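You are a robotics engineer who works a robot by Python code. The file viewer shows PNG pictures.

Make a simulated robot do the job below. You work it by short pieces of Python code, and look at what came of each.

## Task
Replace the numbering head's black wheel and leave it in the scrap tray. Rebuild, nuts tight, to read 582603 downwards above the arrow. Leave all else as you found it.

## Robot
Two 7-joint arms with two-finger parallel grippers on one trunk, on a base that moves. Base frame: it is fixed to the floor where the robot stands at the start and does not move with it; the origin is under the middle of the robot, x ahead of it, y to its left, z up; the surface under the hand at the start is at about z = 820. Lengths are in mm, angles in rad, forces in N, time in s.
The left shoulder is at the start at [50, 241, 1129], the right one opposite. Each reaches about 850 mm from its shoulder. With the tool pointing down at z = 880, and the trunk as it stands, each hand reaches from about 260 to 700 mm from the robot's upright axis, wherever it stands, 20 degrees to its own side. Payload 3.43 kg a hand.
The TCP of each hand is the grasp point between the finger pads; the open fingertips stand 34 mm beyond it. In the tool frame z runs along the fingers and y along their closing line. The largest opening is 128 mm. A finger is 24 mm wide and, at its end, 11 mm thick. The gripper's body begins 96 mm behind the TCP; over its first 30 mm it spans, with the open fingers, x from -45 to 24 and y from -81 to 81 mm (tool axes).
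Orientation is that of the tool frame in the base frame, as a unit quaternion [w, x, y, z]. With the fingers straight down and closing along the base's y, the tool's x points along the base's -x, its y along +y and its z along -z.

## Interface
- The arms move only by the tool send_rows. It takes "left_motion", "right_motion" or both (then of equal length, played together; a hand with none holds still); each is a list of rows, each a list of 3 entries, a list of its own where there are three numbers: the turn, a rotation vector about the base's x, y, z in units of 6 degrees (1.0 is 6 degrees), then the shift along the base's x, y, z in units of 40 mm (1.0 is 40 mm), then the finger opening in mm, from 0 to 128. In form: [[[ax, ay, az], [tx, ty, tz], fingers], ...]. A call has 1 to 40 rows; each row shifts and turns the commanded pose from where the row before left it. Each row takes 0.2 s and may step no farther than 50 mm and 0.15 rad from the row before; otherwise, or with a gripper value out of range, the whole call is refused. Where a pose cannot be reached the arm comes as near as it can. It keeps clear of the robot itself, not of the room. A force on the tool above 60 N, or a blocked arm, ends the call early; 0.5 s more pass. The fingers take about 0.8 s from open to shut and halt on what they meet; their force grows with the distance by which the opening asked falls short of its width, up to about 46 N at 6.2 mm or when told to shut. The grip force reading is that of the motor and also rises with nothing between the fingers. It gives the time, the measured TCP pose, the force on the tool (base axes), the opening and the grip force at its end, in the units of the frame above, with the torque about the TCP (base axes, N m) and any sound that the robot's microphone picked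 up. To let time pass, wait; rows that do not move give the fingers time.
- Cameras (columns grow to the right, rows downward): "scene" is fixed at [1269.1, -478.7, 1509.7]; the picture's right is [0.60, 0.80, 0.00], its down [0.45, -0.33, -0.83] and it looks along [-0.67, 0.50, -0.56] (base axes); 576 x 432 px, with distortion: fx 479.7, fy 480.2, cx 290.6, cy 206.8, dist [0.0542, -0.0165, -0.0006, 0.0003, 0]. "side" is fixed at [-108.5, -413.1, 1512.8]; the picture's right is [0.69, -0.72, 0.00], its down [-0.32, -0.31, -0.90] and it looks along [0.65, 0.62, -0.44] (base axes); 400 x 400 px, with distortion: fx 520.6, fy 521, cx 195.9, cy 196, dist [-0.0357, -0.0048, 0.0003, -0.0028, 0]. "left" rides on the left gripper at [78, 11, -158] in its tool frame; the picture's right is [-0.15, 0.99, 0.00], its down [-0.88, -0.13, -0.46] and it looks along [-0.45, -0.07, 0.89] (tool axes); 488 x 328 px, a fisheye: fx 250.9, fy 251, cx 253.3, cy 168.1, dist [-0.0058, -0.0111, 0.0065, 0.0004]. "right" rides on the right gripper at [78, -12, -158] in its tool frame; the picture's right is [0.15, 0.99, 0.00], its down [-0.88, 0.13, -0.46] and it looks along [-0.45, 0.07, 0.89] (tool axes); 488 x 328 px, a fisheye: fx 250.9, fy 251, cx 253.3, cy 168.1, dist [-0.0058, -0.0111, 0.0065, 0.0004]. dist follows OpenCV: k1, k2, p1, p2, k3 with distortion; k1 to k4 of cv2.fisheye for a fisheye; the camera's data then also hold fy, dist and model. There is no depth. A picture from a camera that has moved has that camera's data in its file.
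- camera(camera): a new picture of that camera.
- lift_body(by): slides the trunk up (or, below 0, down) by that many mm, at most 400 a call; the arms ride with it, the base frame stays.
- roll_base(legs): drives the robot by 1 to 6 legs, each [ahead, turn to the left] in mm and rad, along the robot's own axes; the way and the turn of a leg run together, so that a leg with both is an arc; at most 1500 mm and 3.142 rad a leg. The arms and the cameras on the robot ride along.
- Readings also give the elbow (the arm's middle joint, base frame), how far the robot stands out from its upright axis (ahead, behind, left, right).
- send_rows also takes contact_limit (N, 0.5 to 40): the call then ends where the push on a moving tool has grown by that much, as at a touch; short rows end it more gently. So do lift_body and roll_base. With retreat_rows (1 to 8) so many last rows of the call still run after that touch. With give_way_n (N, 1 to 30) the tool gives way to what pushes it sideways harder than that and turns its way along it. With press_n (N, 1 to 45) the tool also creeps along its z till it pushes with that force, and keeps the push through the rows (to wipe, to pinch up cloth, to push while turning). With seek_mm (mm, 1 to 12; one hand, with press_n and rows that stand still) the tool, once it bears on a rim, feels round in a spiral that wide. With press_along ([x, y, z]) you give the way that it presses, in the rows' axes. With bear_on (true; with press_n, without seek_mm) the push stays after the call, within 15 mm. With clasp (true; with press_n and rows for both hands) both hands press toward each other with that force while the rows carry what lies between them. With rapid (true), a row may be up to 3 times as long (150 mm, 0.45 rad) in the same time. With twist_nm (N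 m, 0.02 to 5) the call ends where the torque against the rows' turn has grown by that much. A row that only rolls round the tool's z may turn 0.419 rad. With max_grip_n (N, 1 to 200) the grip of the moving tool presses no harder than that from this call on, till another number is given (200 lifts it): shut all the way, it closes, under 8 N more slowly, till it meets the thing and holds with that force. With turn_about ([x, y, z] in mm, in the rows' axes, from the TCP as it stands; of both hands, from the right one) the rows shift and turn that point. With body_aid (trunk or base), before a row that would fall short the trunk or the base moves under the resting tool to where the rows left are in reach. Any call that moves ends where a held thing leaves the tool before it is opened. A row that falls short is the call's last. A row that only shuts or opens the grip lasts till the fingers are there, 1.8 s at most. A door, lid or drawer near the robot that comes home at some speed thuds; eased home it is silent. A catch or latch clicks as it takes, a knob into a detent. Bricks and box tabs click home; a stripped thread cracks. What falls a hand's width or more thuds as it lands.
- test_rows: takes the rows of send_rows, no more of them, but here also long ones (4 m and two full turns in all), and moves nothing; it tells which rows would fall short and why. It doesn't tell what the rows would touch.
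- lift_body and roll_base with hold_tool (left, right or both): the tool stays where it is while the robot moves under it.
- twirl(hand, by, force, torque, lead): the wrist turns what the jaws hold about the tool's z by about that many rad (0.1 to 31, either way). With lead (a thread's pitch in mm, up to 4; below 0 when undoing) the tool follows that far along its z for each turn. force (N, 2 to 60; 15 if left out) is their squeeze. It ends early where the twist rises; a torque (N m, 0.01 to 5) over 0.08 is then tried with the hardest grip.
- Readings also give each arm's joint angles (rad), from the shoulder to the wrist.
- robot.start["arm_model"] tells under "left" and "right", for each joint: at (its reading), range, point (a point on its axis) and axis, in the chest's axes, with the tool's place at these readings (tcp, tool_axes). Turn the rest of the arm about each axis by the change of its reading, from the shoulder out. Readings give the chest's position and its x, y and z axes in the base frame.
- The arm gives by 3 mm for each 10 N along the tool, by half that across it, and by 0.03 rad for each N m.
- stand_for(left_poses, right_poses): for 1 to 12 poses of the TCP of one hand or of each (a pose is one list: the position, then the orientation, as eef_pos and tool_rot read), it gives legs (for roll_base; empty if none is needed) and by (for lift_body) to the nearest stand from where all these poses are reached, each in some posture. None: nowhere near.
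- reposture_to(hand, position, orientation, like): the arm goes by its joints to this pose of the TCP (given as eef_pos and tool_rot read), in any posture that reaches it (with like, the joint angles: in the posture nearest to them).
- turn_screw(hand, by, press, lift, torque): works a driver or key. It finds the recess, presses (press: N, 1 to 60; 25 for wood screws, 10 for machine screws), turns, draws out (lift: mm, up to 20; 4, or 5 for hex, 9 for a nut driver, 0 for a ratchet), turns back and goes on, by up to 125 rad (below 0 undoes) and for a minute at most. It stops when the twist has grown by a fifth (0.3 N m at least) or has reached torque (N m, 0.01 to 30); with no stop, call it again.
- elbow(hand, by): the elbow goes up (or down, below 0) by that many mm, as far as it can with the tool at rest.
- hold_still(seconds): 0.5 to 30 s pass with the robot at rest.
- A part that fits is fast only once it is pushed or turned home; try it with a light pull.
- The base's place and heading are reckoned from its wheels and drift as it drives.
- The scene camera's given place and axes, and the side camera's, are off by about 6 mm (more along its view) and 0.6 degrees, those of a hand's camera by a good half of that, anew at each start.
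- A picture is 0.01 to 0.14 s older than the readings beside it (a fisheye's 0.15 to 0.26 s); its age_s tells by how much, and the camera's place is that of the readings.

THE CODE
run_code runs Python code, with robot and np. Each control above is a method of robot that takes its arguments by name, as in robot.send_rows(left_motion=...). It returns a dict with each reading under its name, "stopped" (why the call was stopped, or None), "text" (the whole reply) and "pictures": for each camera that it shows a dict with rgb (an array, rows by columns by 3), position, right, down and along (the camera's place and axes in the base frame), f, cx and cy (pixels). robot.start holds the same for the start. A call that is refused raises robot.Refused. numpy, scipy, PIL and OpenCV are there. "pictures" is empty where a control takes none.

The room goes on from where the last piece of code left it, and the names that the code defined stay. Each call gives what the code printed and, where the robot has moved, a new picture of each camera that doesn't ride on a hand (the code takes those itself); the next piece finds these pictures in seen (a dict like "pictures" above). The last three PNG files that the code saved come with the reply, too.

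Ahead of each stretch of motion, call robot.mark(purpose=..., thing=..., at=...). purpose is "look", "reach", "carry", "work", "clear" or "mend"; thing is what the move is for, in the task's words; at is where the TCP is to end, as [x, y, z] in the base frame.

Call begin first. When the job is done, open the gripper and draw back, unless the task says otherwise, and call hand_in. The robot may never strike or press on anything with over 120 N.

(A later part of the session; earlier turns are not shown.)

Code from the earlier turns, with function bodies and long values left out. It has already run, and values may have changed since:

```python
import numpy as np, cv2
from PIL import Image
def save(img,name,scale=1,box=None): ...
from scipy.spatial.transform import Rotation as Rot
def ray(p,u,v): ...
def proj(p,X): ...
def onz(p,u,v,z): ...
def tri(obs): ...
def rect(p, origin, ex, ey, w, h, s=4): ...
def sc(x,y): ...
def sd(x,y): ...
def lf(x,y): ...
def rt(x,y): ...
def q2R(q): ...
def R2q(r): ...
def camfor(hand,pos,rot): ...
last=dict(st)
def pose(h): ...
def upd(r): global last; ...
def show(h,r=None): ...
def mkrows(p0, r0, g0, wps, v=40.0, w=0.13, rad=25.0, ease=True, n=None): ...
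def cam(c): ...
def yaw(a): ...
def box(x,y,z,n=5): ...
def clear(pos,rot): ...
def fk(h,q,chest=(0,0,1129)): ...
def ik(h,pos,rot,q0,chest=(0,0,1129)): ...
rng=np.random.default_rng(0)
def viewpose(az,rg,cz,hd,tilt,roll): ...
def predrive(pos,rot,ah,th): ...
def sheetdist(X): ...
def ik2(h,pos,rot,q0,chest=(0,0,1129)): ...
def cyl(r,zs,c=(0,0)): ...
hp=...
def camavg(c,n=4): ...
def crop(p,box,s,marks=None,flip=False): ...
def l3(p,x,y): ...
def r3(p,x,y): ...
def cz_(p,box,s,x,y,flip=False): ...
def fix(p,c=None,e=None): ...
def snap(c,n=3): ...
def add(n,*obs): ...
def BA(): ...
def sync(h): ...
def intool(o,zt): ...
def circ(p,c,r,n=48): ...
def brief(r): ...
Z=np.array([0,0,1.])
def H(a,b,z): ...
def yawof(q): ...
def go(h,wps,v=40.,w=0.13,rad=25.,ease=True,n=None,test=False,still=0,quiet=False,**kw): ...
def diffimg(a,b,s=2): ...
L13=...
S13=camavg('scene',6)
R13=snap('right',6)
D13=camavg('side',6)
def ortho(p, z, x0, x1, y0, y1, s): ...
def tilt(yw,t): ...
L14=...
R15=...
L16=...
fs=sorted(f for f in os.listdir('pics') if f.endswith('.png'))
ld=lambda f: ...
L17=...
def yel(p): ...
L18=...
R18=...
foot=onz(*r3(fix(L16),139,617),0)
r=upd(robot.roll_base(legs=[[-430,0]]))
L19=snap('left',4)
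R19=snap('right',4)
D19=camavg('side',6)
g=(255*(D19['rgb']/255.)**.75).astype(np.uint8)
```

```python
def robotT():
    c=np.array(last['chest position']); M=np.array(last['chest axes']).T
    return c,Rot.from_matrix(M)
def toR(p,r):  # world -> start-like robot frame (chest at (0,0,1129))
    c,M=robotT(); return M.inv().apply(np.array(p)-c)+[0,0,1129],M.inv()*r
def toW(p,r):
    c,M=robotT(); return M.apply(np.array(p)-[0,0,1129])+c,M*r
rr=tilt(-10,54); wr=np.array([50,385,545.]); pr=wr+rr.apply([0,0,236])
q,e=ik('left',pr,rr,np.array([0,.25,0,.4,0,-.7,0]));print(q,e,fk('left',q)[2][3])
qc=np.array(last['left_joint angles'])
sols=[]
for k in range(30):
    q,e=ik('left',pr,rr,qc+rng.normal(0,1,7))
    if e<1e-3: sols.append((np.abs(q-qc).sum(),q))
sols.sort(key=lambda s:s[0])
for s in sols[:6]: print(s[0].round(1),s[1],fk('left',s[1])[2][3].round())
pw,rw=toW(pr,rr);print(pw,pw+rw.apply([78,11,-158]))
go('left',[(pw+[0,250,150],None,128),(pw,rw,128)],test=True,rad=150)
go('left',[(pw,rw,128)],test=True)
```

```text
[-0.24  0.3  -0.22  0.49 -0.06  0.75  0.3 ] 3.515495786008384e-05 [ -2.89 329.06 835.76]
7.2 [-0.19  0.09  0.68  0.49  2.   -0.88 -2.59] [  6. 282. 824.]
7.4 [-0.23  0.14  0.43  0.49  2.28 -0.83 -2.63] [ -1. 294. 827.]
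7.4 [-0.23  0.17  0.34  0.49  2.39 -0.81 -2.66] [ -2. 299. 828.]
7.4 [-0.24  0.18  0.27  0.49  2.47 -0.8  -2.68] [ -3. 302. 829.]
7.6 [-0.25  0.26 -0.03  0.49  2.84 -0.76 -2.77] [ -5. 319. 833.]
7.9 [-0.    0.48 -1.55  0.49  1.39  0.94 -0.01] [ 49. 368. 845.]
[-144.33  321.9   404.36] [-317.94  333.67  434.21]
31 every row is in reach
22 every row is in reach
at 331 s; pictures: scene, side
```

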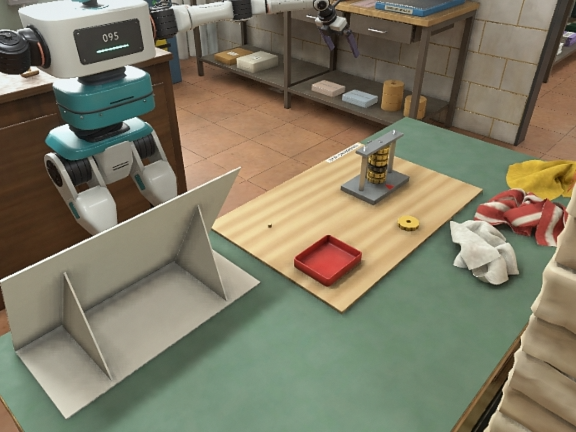

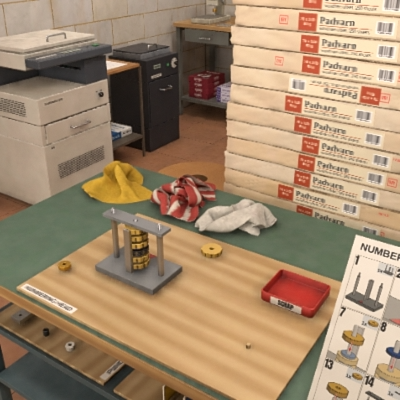

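```python
robot.mark(purpose='mend',thing='dropped right nut (search under the table)',at=(pw-290*Z).tolist())
go('left',[(pw,rw,128)],still=1)
L20=snap('left',4)
print(last['left_joint angles'],last['left_elbow'],last['trunk travel left (down, up)'])
r=upd(robot.lift_body(by=-290)); brief(r); print(last['chest position'],last['stands out'],last['trunk travel left (down, up)'])
for h in ['left','right']: sync(h)
L21=snap('left',6);R21=snap('right',4)
gm=lambda im,g=.7:(255*(im/255.)**g).astype(np.uint8)
save(np.ascontiguousarray(gm(L20['rgb'])[::-1,::-1]),'a.png',3)
save(np.ascontiguousarray(gm(L21['rgb'])[::-1,::-1]),'b.png',3); print(L21['position'])
```

```text
left t 338.5 pos [-143.7  324.8  405.5] rot [  0.24 -54.    -0.12] F [0.1, -0.5, -0.7] T [0.05, -0.02, -0.04] w 127.8 gf 0.1 stop None
   meas-cmd [0.63 2.9  1.14]
[0.129, 0.028, 2.101, 0.503, 0.618, -1.204, -2.69] [-287.4, 211.4, 818.5] [-298.0, 103.0]
t: 342.0
left_eef_pos: [-144.3, 323.6, 169.3]
left_tool_rot: [0.454, 0.002, 0.891, 0.001]
left_force: [-1.1, 0.2, -0.6]
left_torque: [-0.02, -0.01, -0.01]
left_grip_width: 127.8
left_finger_force: 0.1
left_joint angles: [0.131, 0.03, 2.103, 0.503, 0.611, -1.204, -2.688]
left_elbow: [-286.6, 210.3, 584.5]
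left hand out of reach, approached as far as the arm can: row 1 (row 1: the arm would meet the robot's body; short by 54.0 mm and 0.0 rad)
[-320.2, -65.0, 891.6] [326.0, 280.0, 449.0, 703.0] [-62.0, 339.0]
[-316.   335.9  199.1]
at 342 s; pictures: scene, side, a.png, b.png
```

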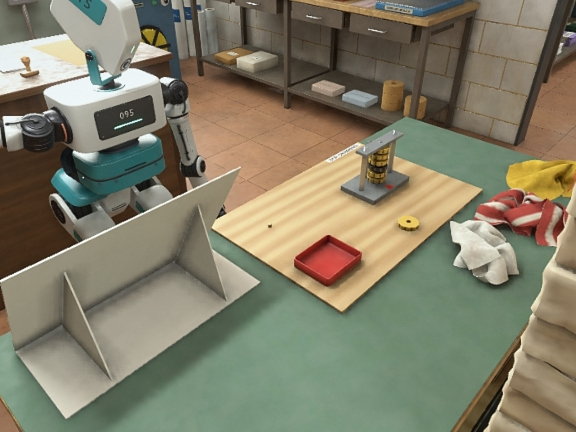

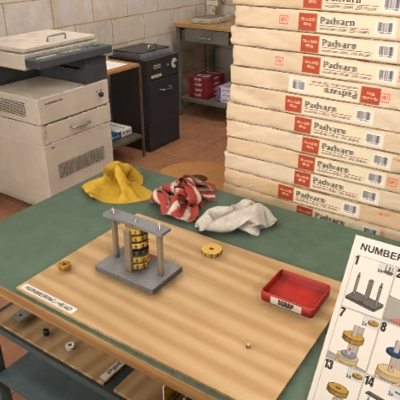

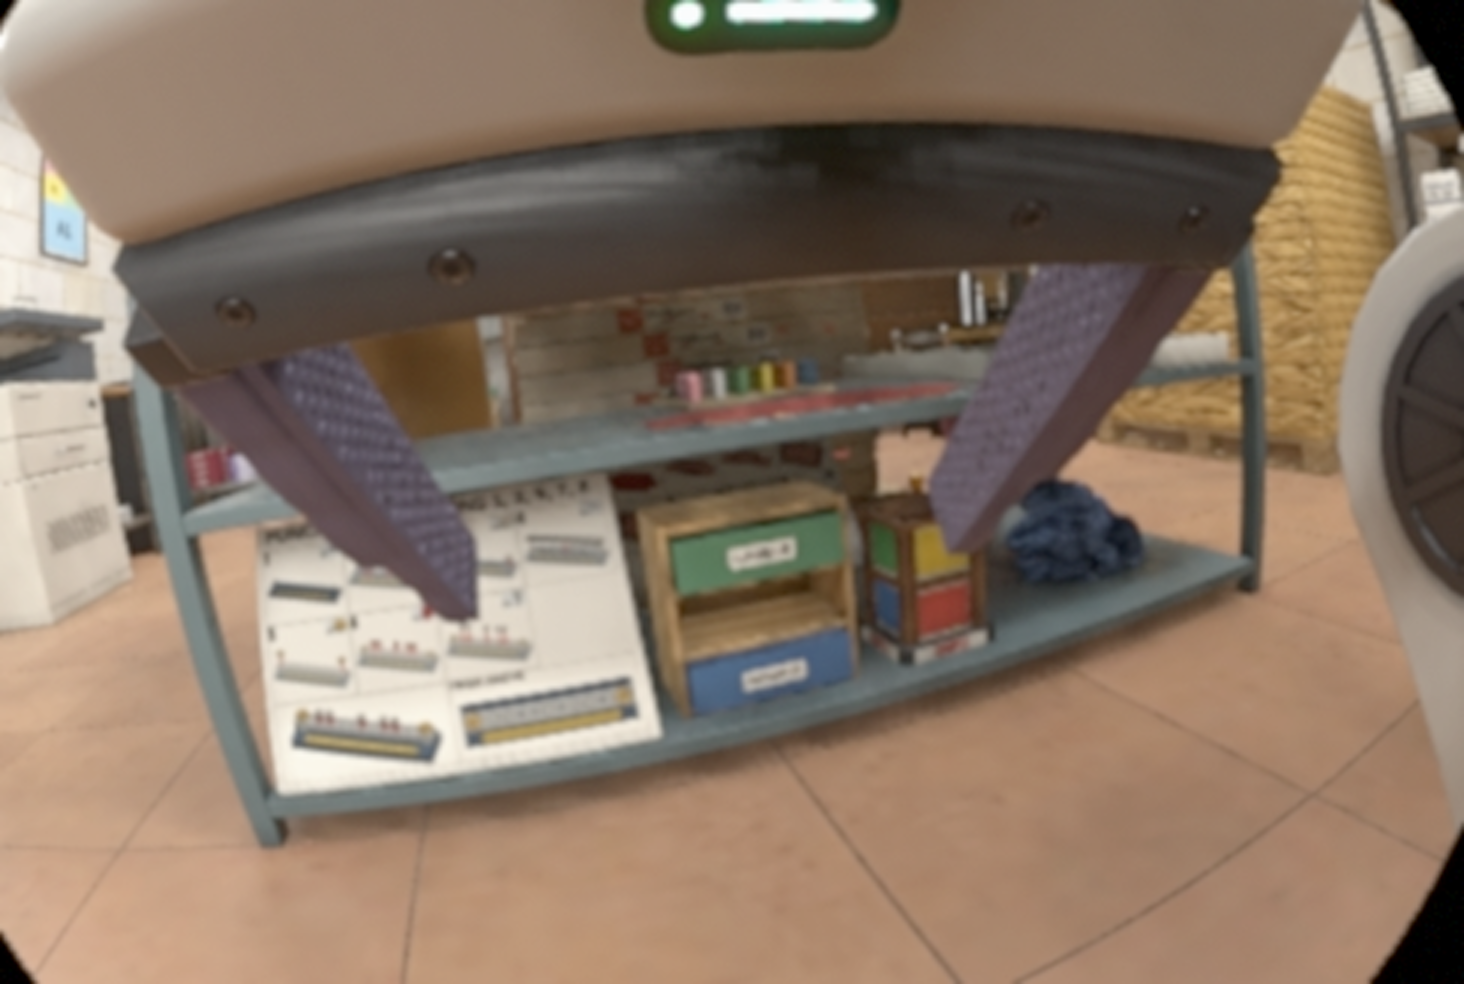

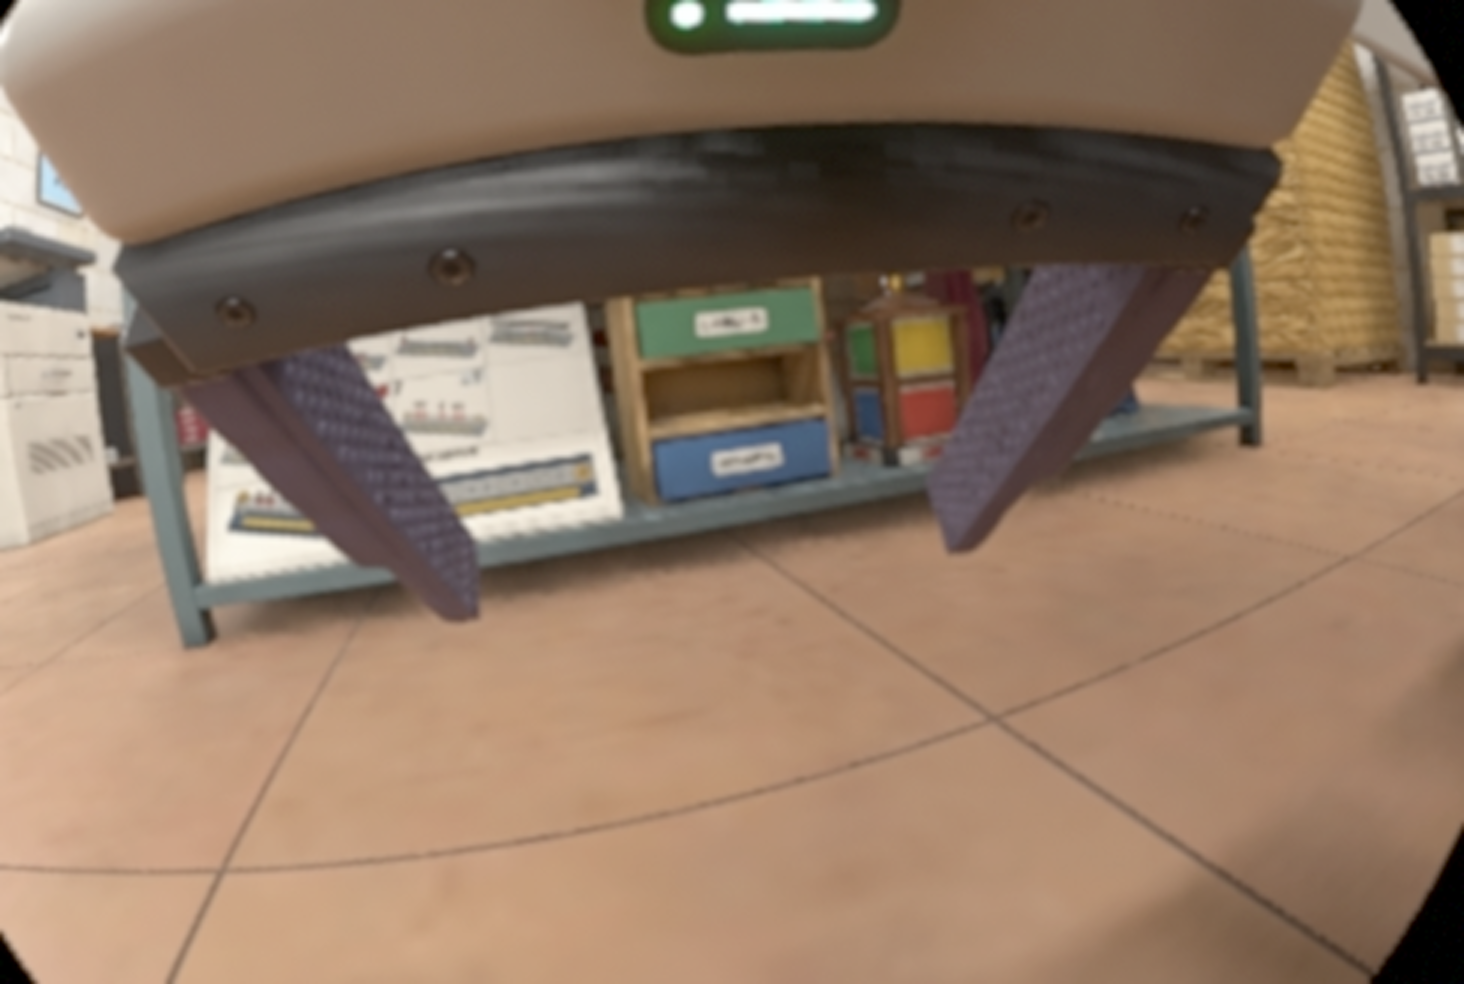

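```python
rr=tilt(-10,52); wr=np.array([10,440,562.]); pr=wr+rr.apply([0,0,236]); pw,rw=toW(pr,rr); print(pw)
t=go('left',[(pw,rw,0)],test=True)
if 'every row is in reach' in t['text']:
    robot.mark(purpose='mend',thing='dropped right nut (search under the table)',at=(pw-60*Z).tolist())
    go('left',[(pw,rw,0)],still=1); print(last['left_joint angles'],last['left_elbow'],last['trunk travel left (down, up)'])
    L22=snap('left',4)
    r=upd(robot.lift_body(by=-60)); brief(r); print(last['chest position'])
    for h in ['left','right']: sync(h)
    L23=snap('left',8); print(L23['position'])
    save(np.ascontiguousarray(gm(L23['rgb'])[::-1,::-1]),'a.png',3)
    save(np.ascontiguousarray(gm(L23['rgb'],.5)[::-1,::-1]),'b.png',7,(30,130,260,230))
    save(np.ascontiguousarray(gm(L23['rgb'],.5)[::-1,::-1]),'c.png',7,(240,100,470,200))
```

```text
[-198.9   369.52  179.3 ]
4 every row is in reach
left t 343.3 pos [-197.6  367.4  178.8] rot [ -0.12 -51.95   0.  ] F [0.1, -0.7, 0.6] T [0.01, -0.01, -0.02] w 0.0 gf 23.8 stop None
   meas-cmd [ 1.3  -2.12 -0.5 ]
[0.045, 0.141, 2.079, 0.454, 0.611, -1.25, -2.625] [-318.0, 241.0, 585.9] [-62.0, 339.0]
t: 344.6
left_eef_pos: [-198.6, 369.9, 118.0]
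left_tool_rot: [0.438, 0.0, 0.899, 0.0]
left_force: [0.7, 0.6, -0.8]
left_torque: [0.01, -0.03, 0.01]
left_grip_width: 0.0
left_finger_force: 23.5
left_joint angles: [0.047, 0.138, 2.079, 0.463, 0.607, -1.253, -2.621]
left_elbow: [-318.4, 240.2, 527.1]
[-320.7, -65.3, 829.8]
[-370.6  383.   154.3]
at 345 s; pictures: scene, side, a.png, b.png, c.png
```

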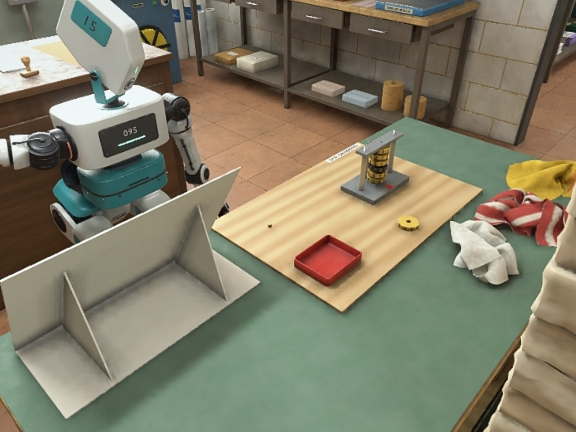

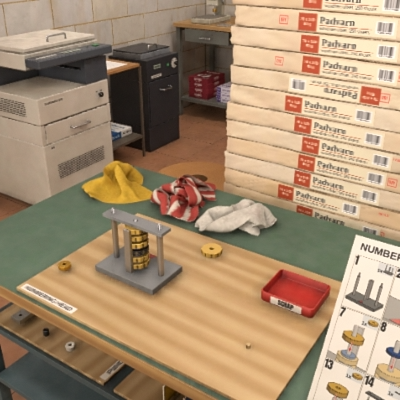

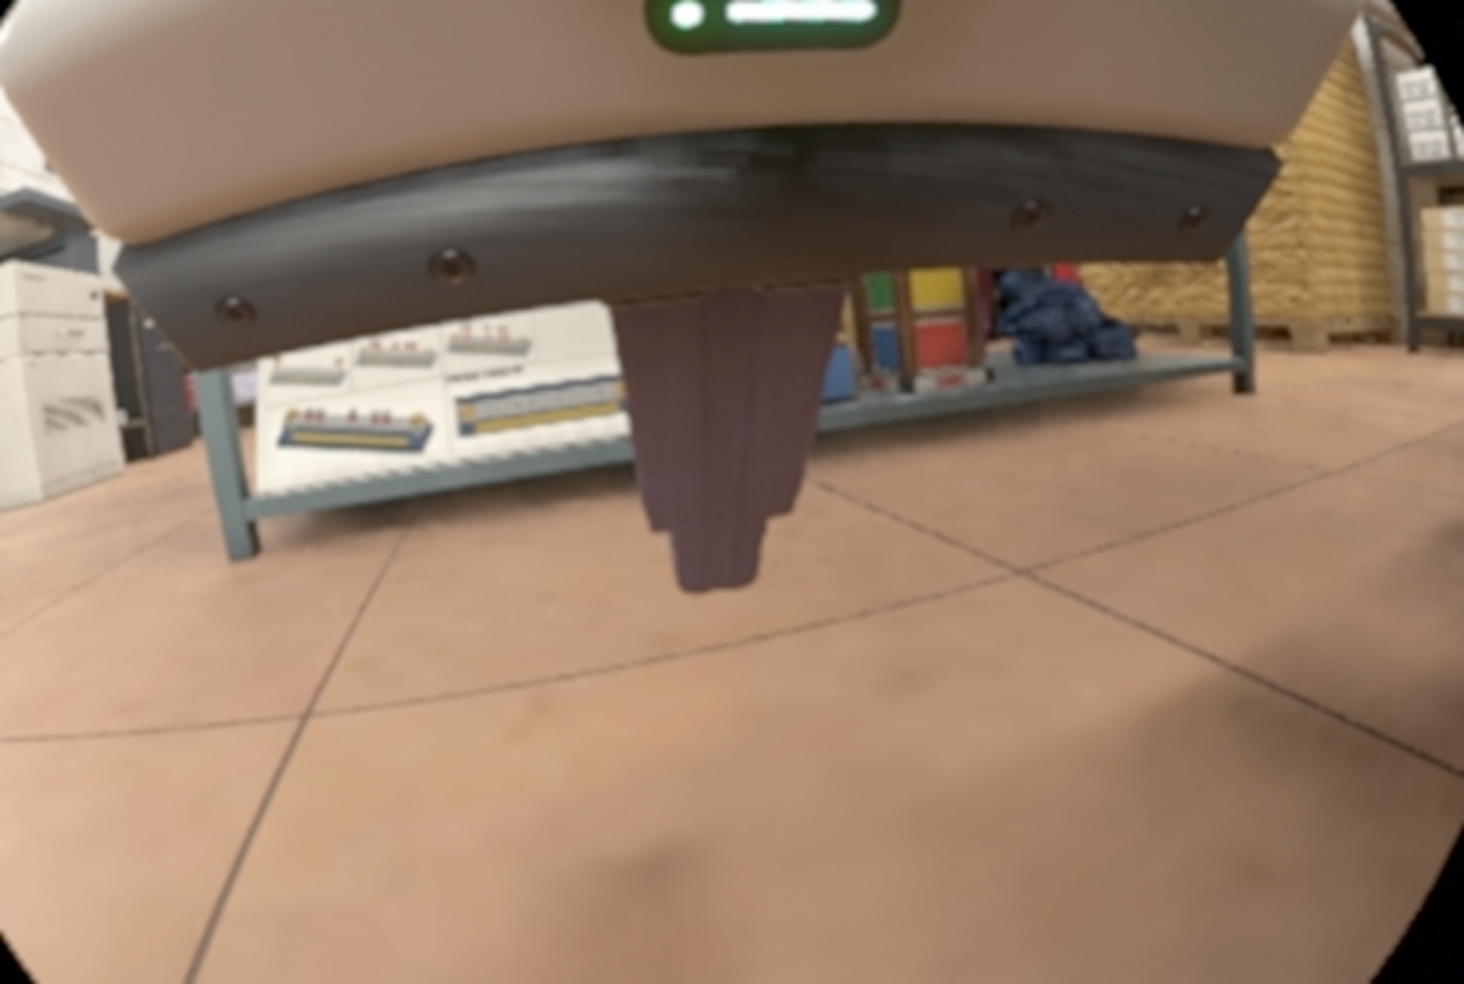

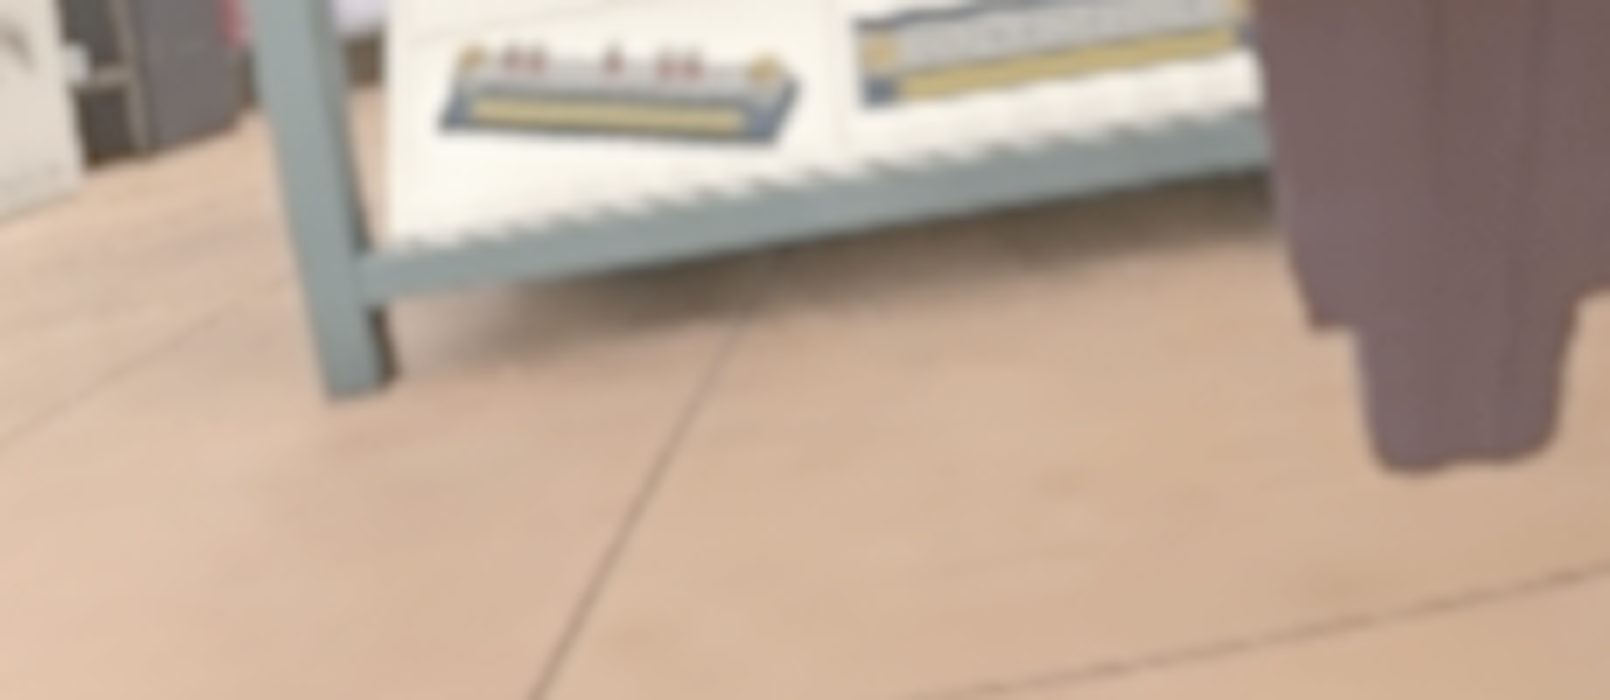

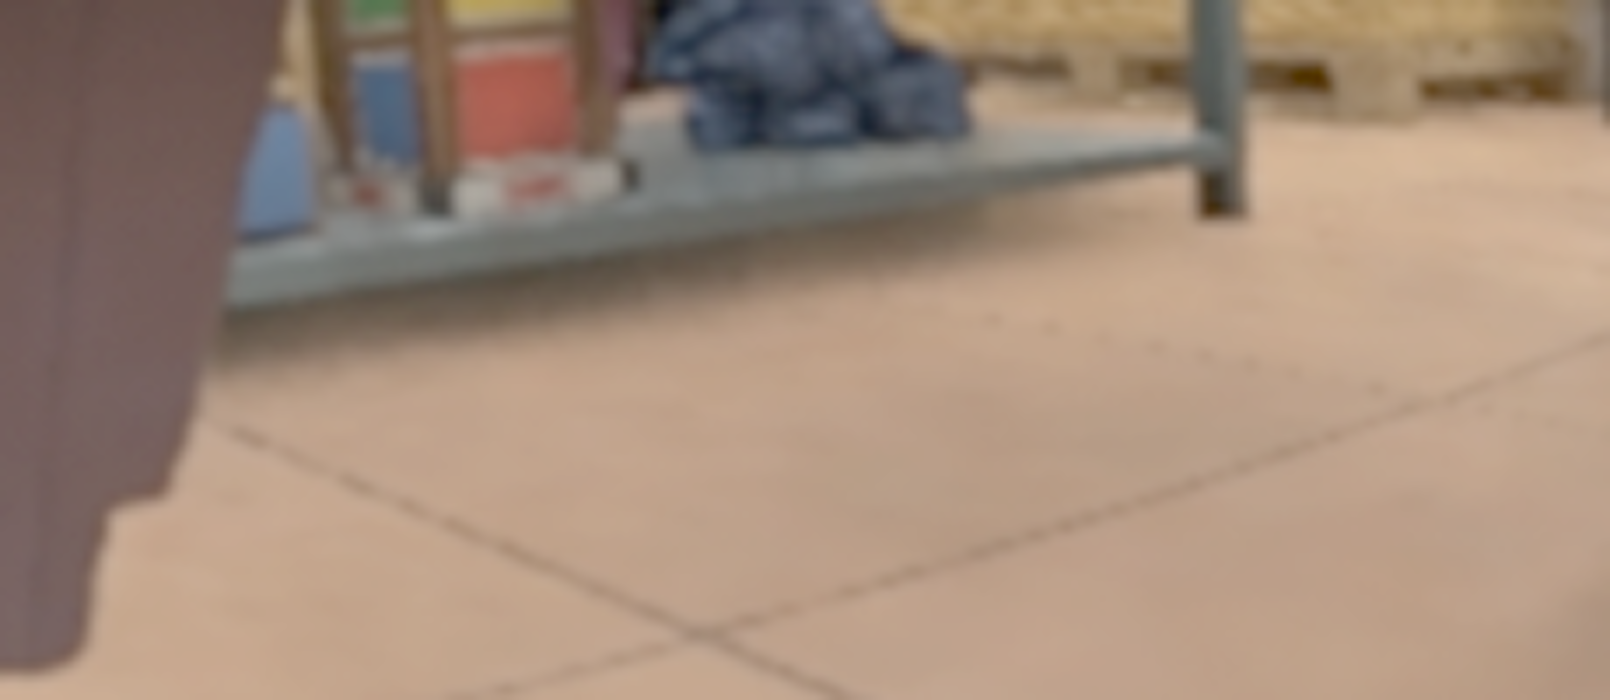

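```python
S23=camavg('scene',8);D23=camavg('side',8)
pre_s=np.mean([ld(f).astype(float) for f in fs if 'scene' in f and 40<int(f[:3])<127],0)
pre_s_med=np.median([ld(f) for f in fs if 'scene' in f and int(f[:3])<127],0)
pre_d_med=np.median([ld(f) for f in fs if 'side' in f and int(f[:3])<33],0)
print([f for f in fs if 'side' in f and int(f[:3])<33])
Image.fromarray(np.vstack([cv2.resize(S23['rgb'][:200,150:],None,fx=3.5,fy=3.5),np.dstack([diffimg(S23['rgb'],pre_s_med,1)[:200,150:].repeat(1,0)]*3).repeat(1,0) if False else cv2.resize(np.dstack([diffimg(S23['rgb'],pre_s_med,1)[:200,150:]]*3),None,fx=3.5,fy=3.5)])).save('a.png')
Image.fromarray(np.hstack([cv2.resize(gm(D23['rgb'])[60:260,:240],None,fx=3.5,fy=3.5),cv2.resize(np.dstack([diffimg(D23['rgb'],pre_d_med,1)[60:260,:240]]*3),None,fx=3.5,fy=3.5)])).save('b.png')
for nm,uv in dict(printerFL=(55,199),printerFR=(113,168),black=(150,151),roll=(188,177)).items(): print(nm,onz(D23,*uv,0))
for nm,uv in dict(door=(517,146),benchleg=(287,108),benchleg2=(200,76),blue=(178,82)).items(): print(nm,onz(S23,*uv,0))
print('pallet right',onz(*r3(fix(L23),1312,352),0),onz(*r3(fix(L23),1415,352),0),onz(*l3(fix(R18),378,440),0),onz(*l3(fix(R18),495,650),0),onz(*l3(fix(R18),240,395),0))
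```

```text
['000_side.png', '001_side.png', '003_side.png', '007_side.png', '010_side.png', '013_side.png', '015_side.png', '020_side.png', '029_side.png']
printerFL [1434.14 2348.71    0.  ]
printerFR [2013.84 2484.88    0.  ]
black [2432.31 2546.96    0.  ]
roll [2282.86 1972.14    0.  ]
door [-211.83 2568.74    0.  ]
benchleg [-1718.5   1712.82    -0.  ]
benchleg2 [-2835.71  1513.38     0.  ]
blue [-2805.37  1272.59     0.  ]
pallet right [ 1164.8  -1532.03     0.  ] [  983.78 -1896.8      0.  ] [ 1057.99 -1415.04     0.  ] [ 1681.97 -1326.97     0.  ] [  911.97 -1748.06     0.  ]
at 345 s; pictures: a.png, b.png
```

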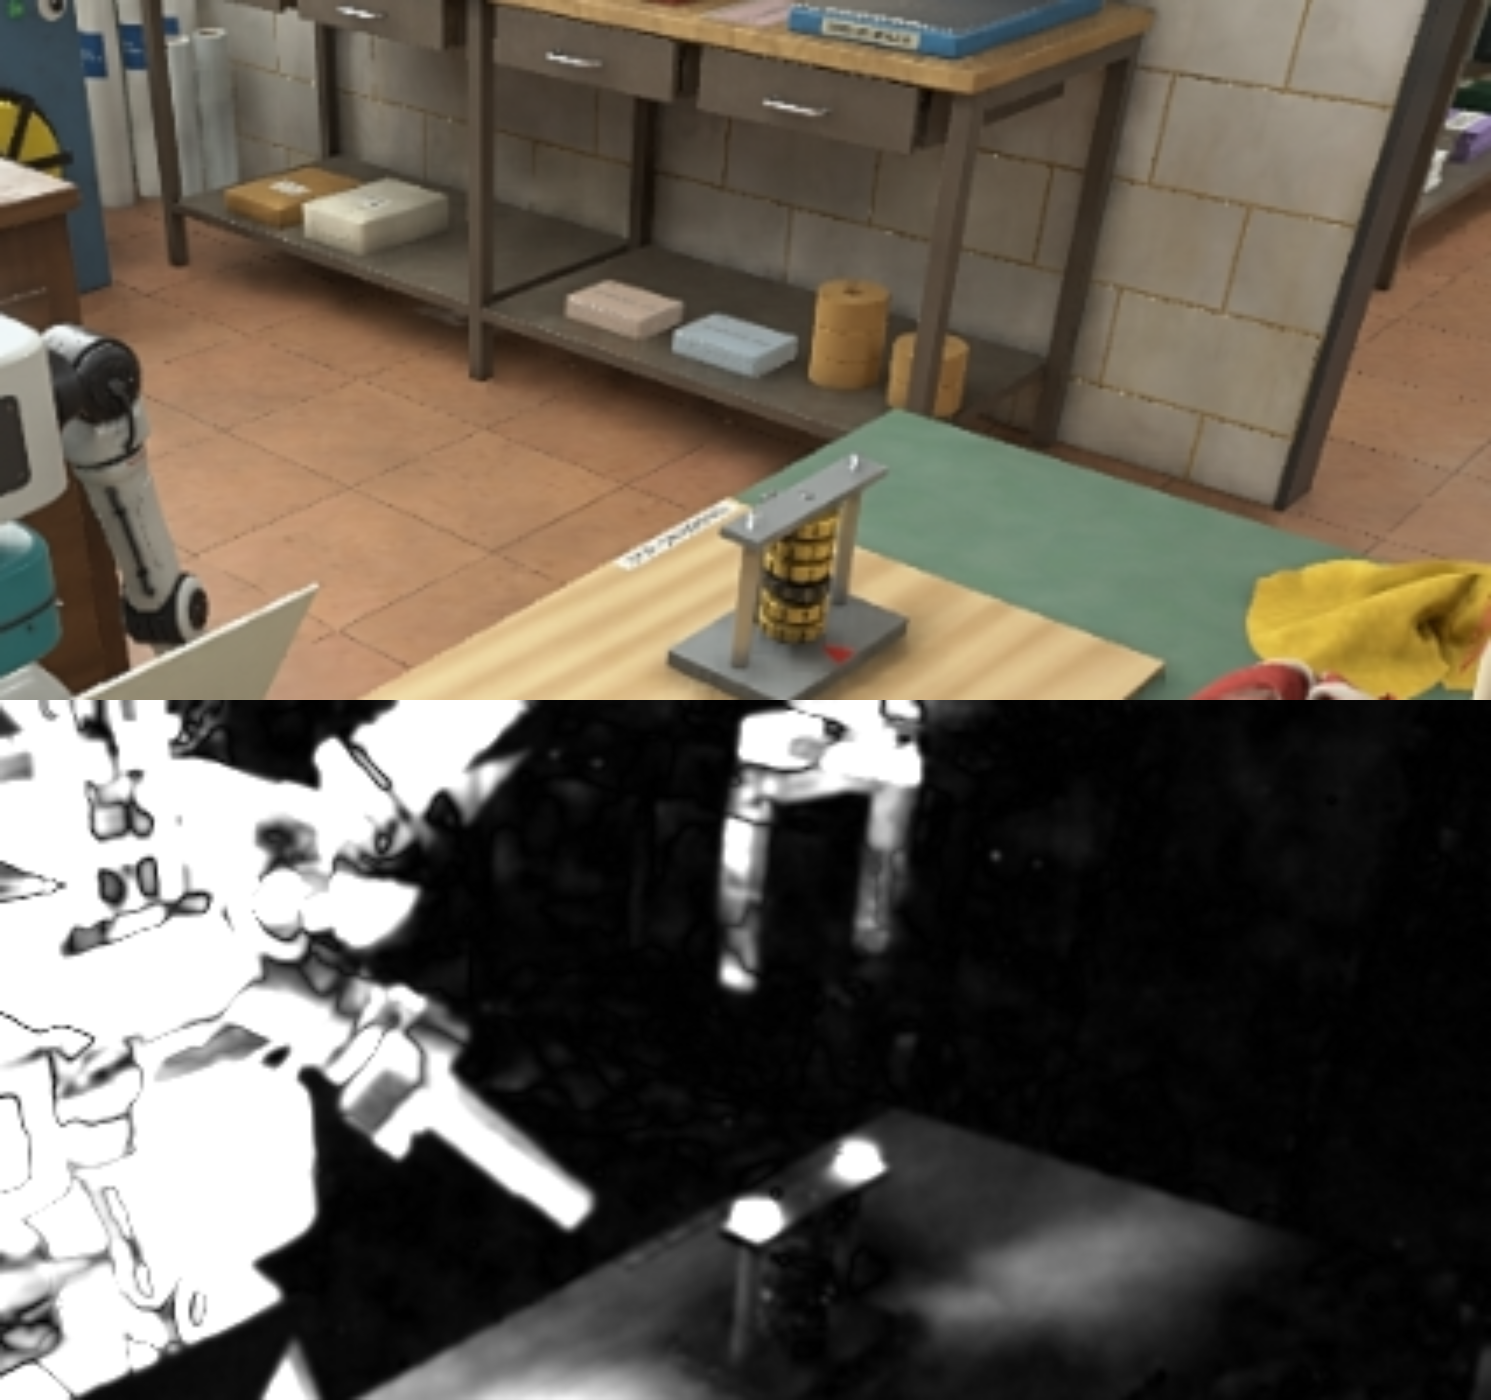

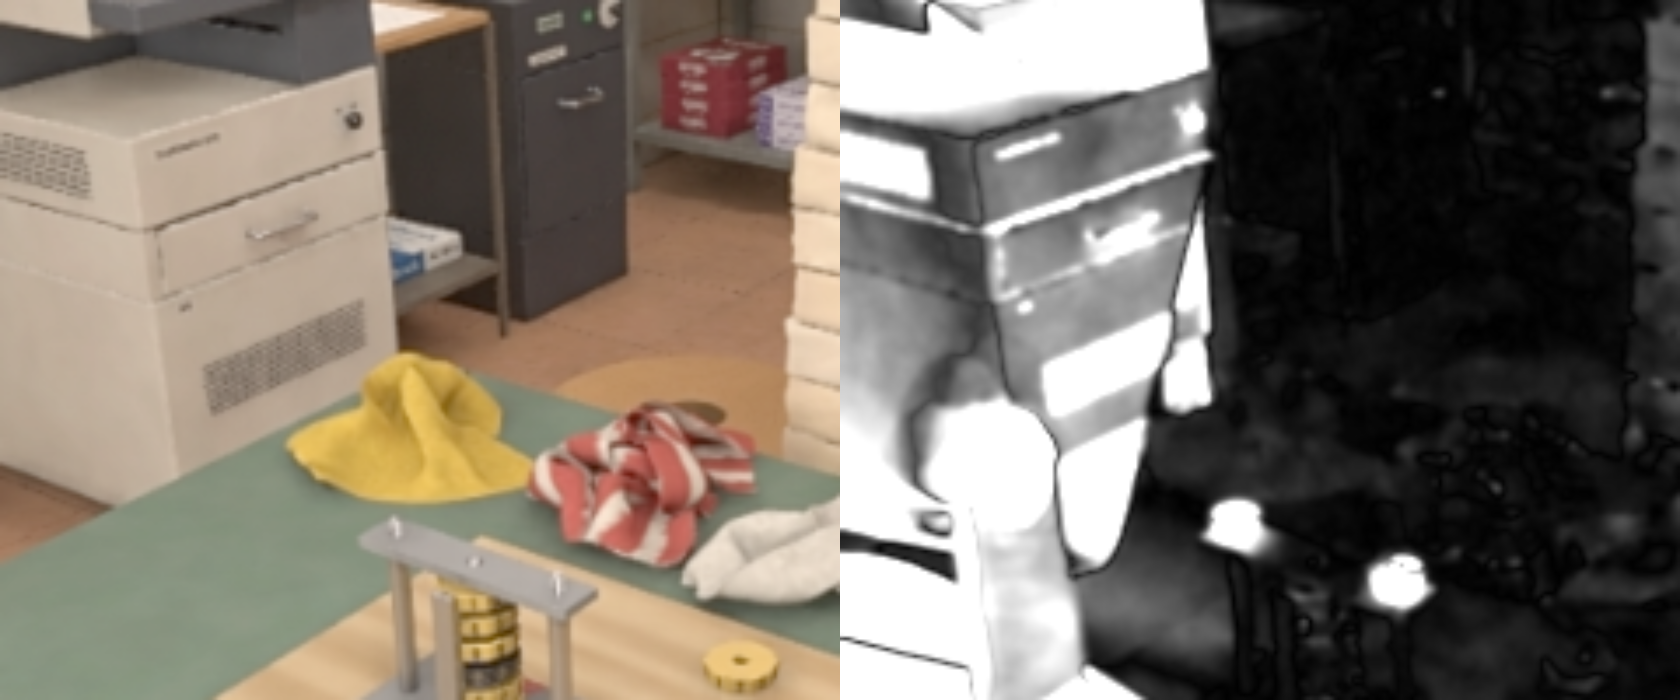

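```python
rr=tilt(0,50); wr=np.array([60,-390,600.]); pr=wr+rr.apply([0,0,236]); pw,rw=toW(pr,rr); print(pw)
t=go('right',[(pw,rw,128)],test=True)
if 'every row is in reach' in t['text']:
    robot.mark(purpose='mend',thing='dropped right nut (search behind the table)',at=pw.tolist())
    go('right',[(pw,rw,128)],still=1); print(last['right_joint angles'],last['right_elbow'],last['stands out'])
    R24=snap('right',6); save(np.ascontiguousarray(gm(R24['rgb'])[::-1,::-1]),'a.png',3)
```

```text
[ -17.36 -408.91  149.1 ]
18 right hand would fall short: row 11, 12, 13, 14, 15, 16, 17, 18 (row 11: joint 3, 5 at its end (1 is at the shoulder); short by 21.0 mm and 0.017 rad; another posture of the arm reaches the last pose; with body_aid the robot looks for a place from which the rows are in reach)
at 345 s; pictures: scene, side
```

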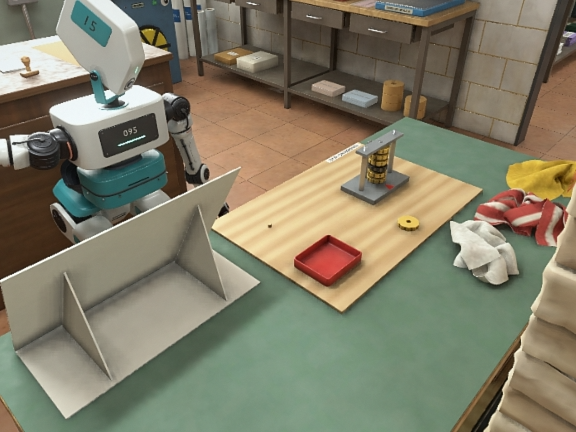

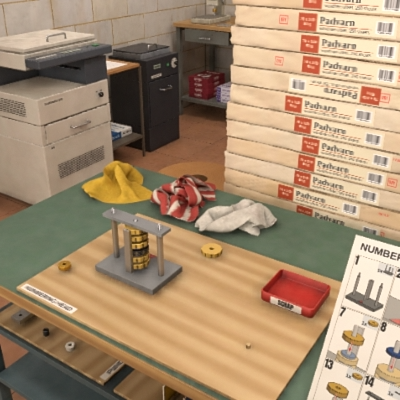

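```python
qc=np.array(last['right_joint angles']); sols=[]
for k in range(40):
    q,e=ik('right',pr,rr,np.array([-.2,.35,0,.8,0,.5,0])+rng.normal(0,.8,7))
    if e<1e-3 and q[1]>.2: sols.append((np.abs(q-qc).sum(),q))
sols.sort(key=lambda s:s[0])
for s in sols[:4]: print(s[0].round(1),s[1],fk('right',s[1])[2][3].round())
qT=sols[0][1]; ok=True
for s in np.linspace(0,1,9):
    p,r_,pts=fk('right',qc+(qT-qc)*s); X=np.vstack([p+r_.apply(hp),pts[3]])
    print(p.round(),X[:,0].min().round(),X[:,0].max().round(),(X[:,2].min()-300).round()); ok&=X[:,0].max()<600 and X[:,0].min()>-280 and X[:,2].min()>370
if ok:
    r=upd(robot.reposture_to(hand='right',position=pw.tolist(),orientation=R2q(rw),like=qT.tolist())); sync('right')
    print(last['right_joint angles'],last['right_elbow'],last['stands out'],r['stopped'])
    R24=snap('right',6); save(np.ascontiguousarray(gm(R24['rgb'])[::-1,::-1]),'a.png',3)
```

```text
7.8 [-0.5   0.42 -0.19  1.04 -2.83 -0.37 -2.98] [ -70. -364.  870.]
9.9 [-0.4   0.62 -0.63  1.04  1.06  0.51 -0.25] [ -37. -411.  884.]
10.0 [-0.43  0.58 -0.54  1.04  0.95  0.48 -0.2 ] [ -44. -404.  882.]
10.1 [-0.44  0.57 -0.51  1.04  0.9   0.46 -0.18] [ -48. -400.  880.]
[ 283. -624. 1054.] -30.0 338.0 718.0
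[ 383. -640. 1003.] 27.0 422.0 665.0
[ 465. -638.  932.] 72.0 494.0 595.0
[ 517. -621.  846.] 98.0 549.0 509.0
[ 534. -592.  750.] 102.0 567.0 414.0
[ 513. -555.  653.] 84.0 546.0 318.0
[ 453. -510.  564.] 45.0 487.0 231.0
[ 359. -455.  492.] -9.0 393.0 160.0
[ 241. -390.  448.] -70.0 275.0 117.0
[-0.494, 0.44, -0.234, 1.026, -2.756, -0.387, -3.028] [-320.2, -441.7, 573.0] [280.0, 280.0, 493.0, 471.0] None
at 349 s; pictures: scene, side, a.png
```

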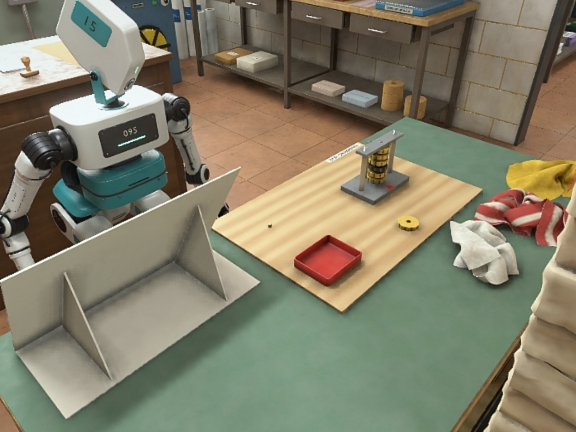

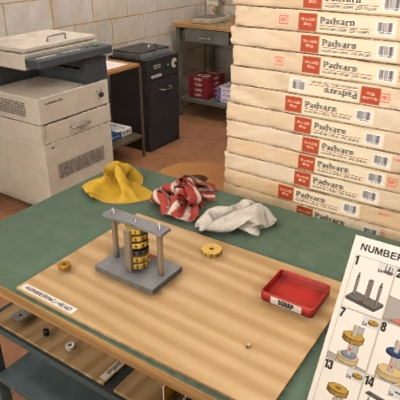

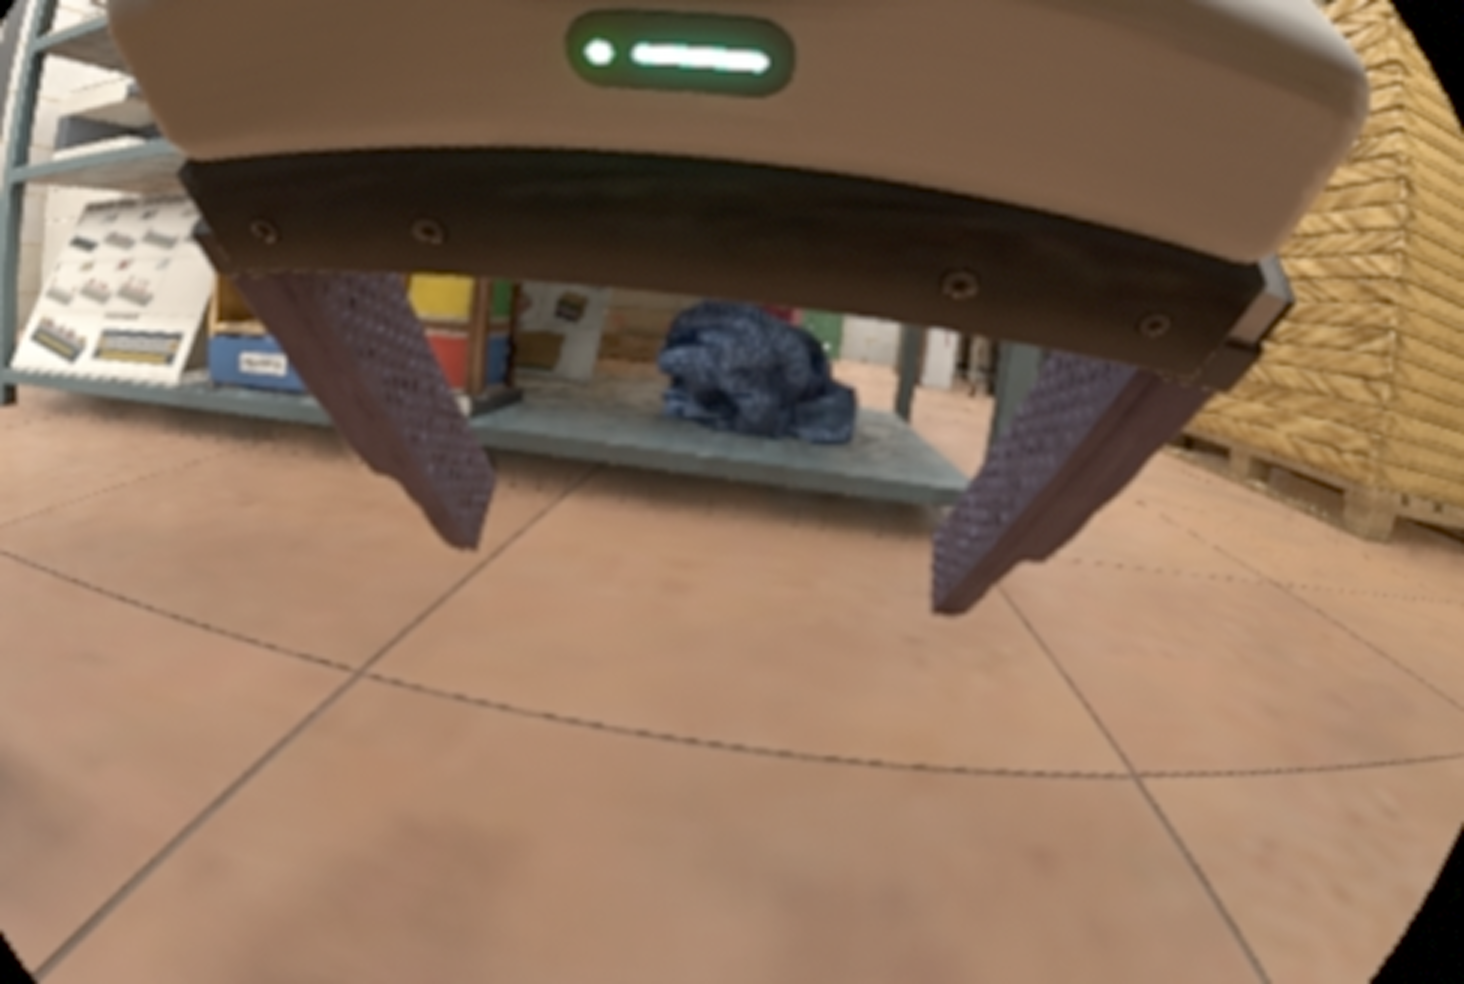

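```python
X0,X1,Y0,Y1,MS=-3500,3500,-2600,3600,0.2
def floormask(p):
    lab=cv2.cvtColor(cv2.medianBlur(p['rgb'],5).astype(np.float32)/255,cv2.COLOR_RGB2Lab)
    hue=np.degrees(np.arctan2(lab[...,2],lab[...,1])); ch=np.hypot(lab[...,1],lab[...,2])
    return ((hue>42)&(hue<68)&(ch>15)&(lab[...,0]>36)).astype(np.uint8)
def cover(plist):
    us,vs=np.meshgrid(np.arange(int((Y1-Y0)*MS)),np.arange(int((X1-X0)*MS)))
    G=np.stack([X1-vs/MS,Y1-us/MS,np.zeros_like(us)],-1).reshape(-1,3)
    best=np.full(len(G),1e9); img=np.zeros((len(G),3),np.uint8)
    for p in plist:
        d=G-p['position']; fw=d@p['along']>0.3*np.linalg.norm(d,axis=1)
        if p['model']!='fisheye': fw=d@p['along']>0.75*np.linalg.norm(d,axis=1)
        uv=proj(p,G).round().astype(int); h,w=p['rgb'].shape[:2]
        ok=fw&(uv[:,0]>=0)&(uv[:,0]<w)&(uv[:,1]>=0)&(uv[:,1]<h)
        fm=cv2.morphologyEx(floormask(p),cv2.MORPH_OPEN,np.ones((5,5)))
        if p['model']=='fisheye': fm[235:,40:450]=0
        rng_=np.linalg.norm(d,axis=1)*251/p['f']
        ok[ok]&=fm[uv[ok,1],uv[ok,0]]>0
        ok&=(rng_<best)&(rng_<3000)
        best[ok]=rng_[ok]; img[ok]=p['rgb'][uv[ok,1],uv[ok,0]]
    img=img.reshape(us.shape+(3,)).copy()
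    for x in range(X0,X1+1,500): cv2.line(img,(0,int((X1-x)*MS)),(img.shape[1],int((X1-x)*MS)),(70,70,120),1); cv2.putText(img,str(x),(2,int((X1-x)*MS)-2),0,.4,(255,255,255))
    for y in range(-2500,Y1+1,500): cv2.line(img,(int((Y1-y)*MS),0),(int((Y1-y)*MS),img.shape[0]),(70,70,120),1); cv2.putText(img,str(y),(int((Y1-y)*MS)+2,12),0,.4,(255,255,255))
    tb=np.array([[231,802],[485,-600],[1150,-480],[900,925]]); cv2.polylines(img,[np.stack([(Y1-tb[:,1])*MS,(X1-tb[:,0])*MS],1).astype(np.int32)],True,(0,255,0),1)
    c=last['chest position']; cv2.circle(img,(int((Y1-c[1])*MS),int((X1-c[0])*MS)),int(280*MS),(0,255,255),1)
    return img
SEEN=[L13,L14,L16,L17,L18,L19,L20,L21,L23,R13,R15,R18,R19,R21,R24,S23,D23]
Image.fromarray(cover(SEEN)).save('a.png')
```

```text
code62:14: RuntimeWarning: invalid value encountered in cast
  uv=proj(p,G).round().astype(int); h,w=p['rgb'].shape[:2]
at 349 s; pictures: a.png
```

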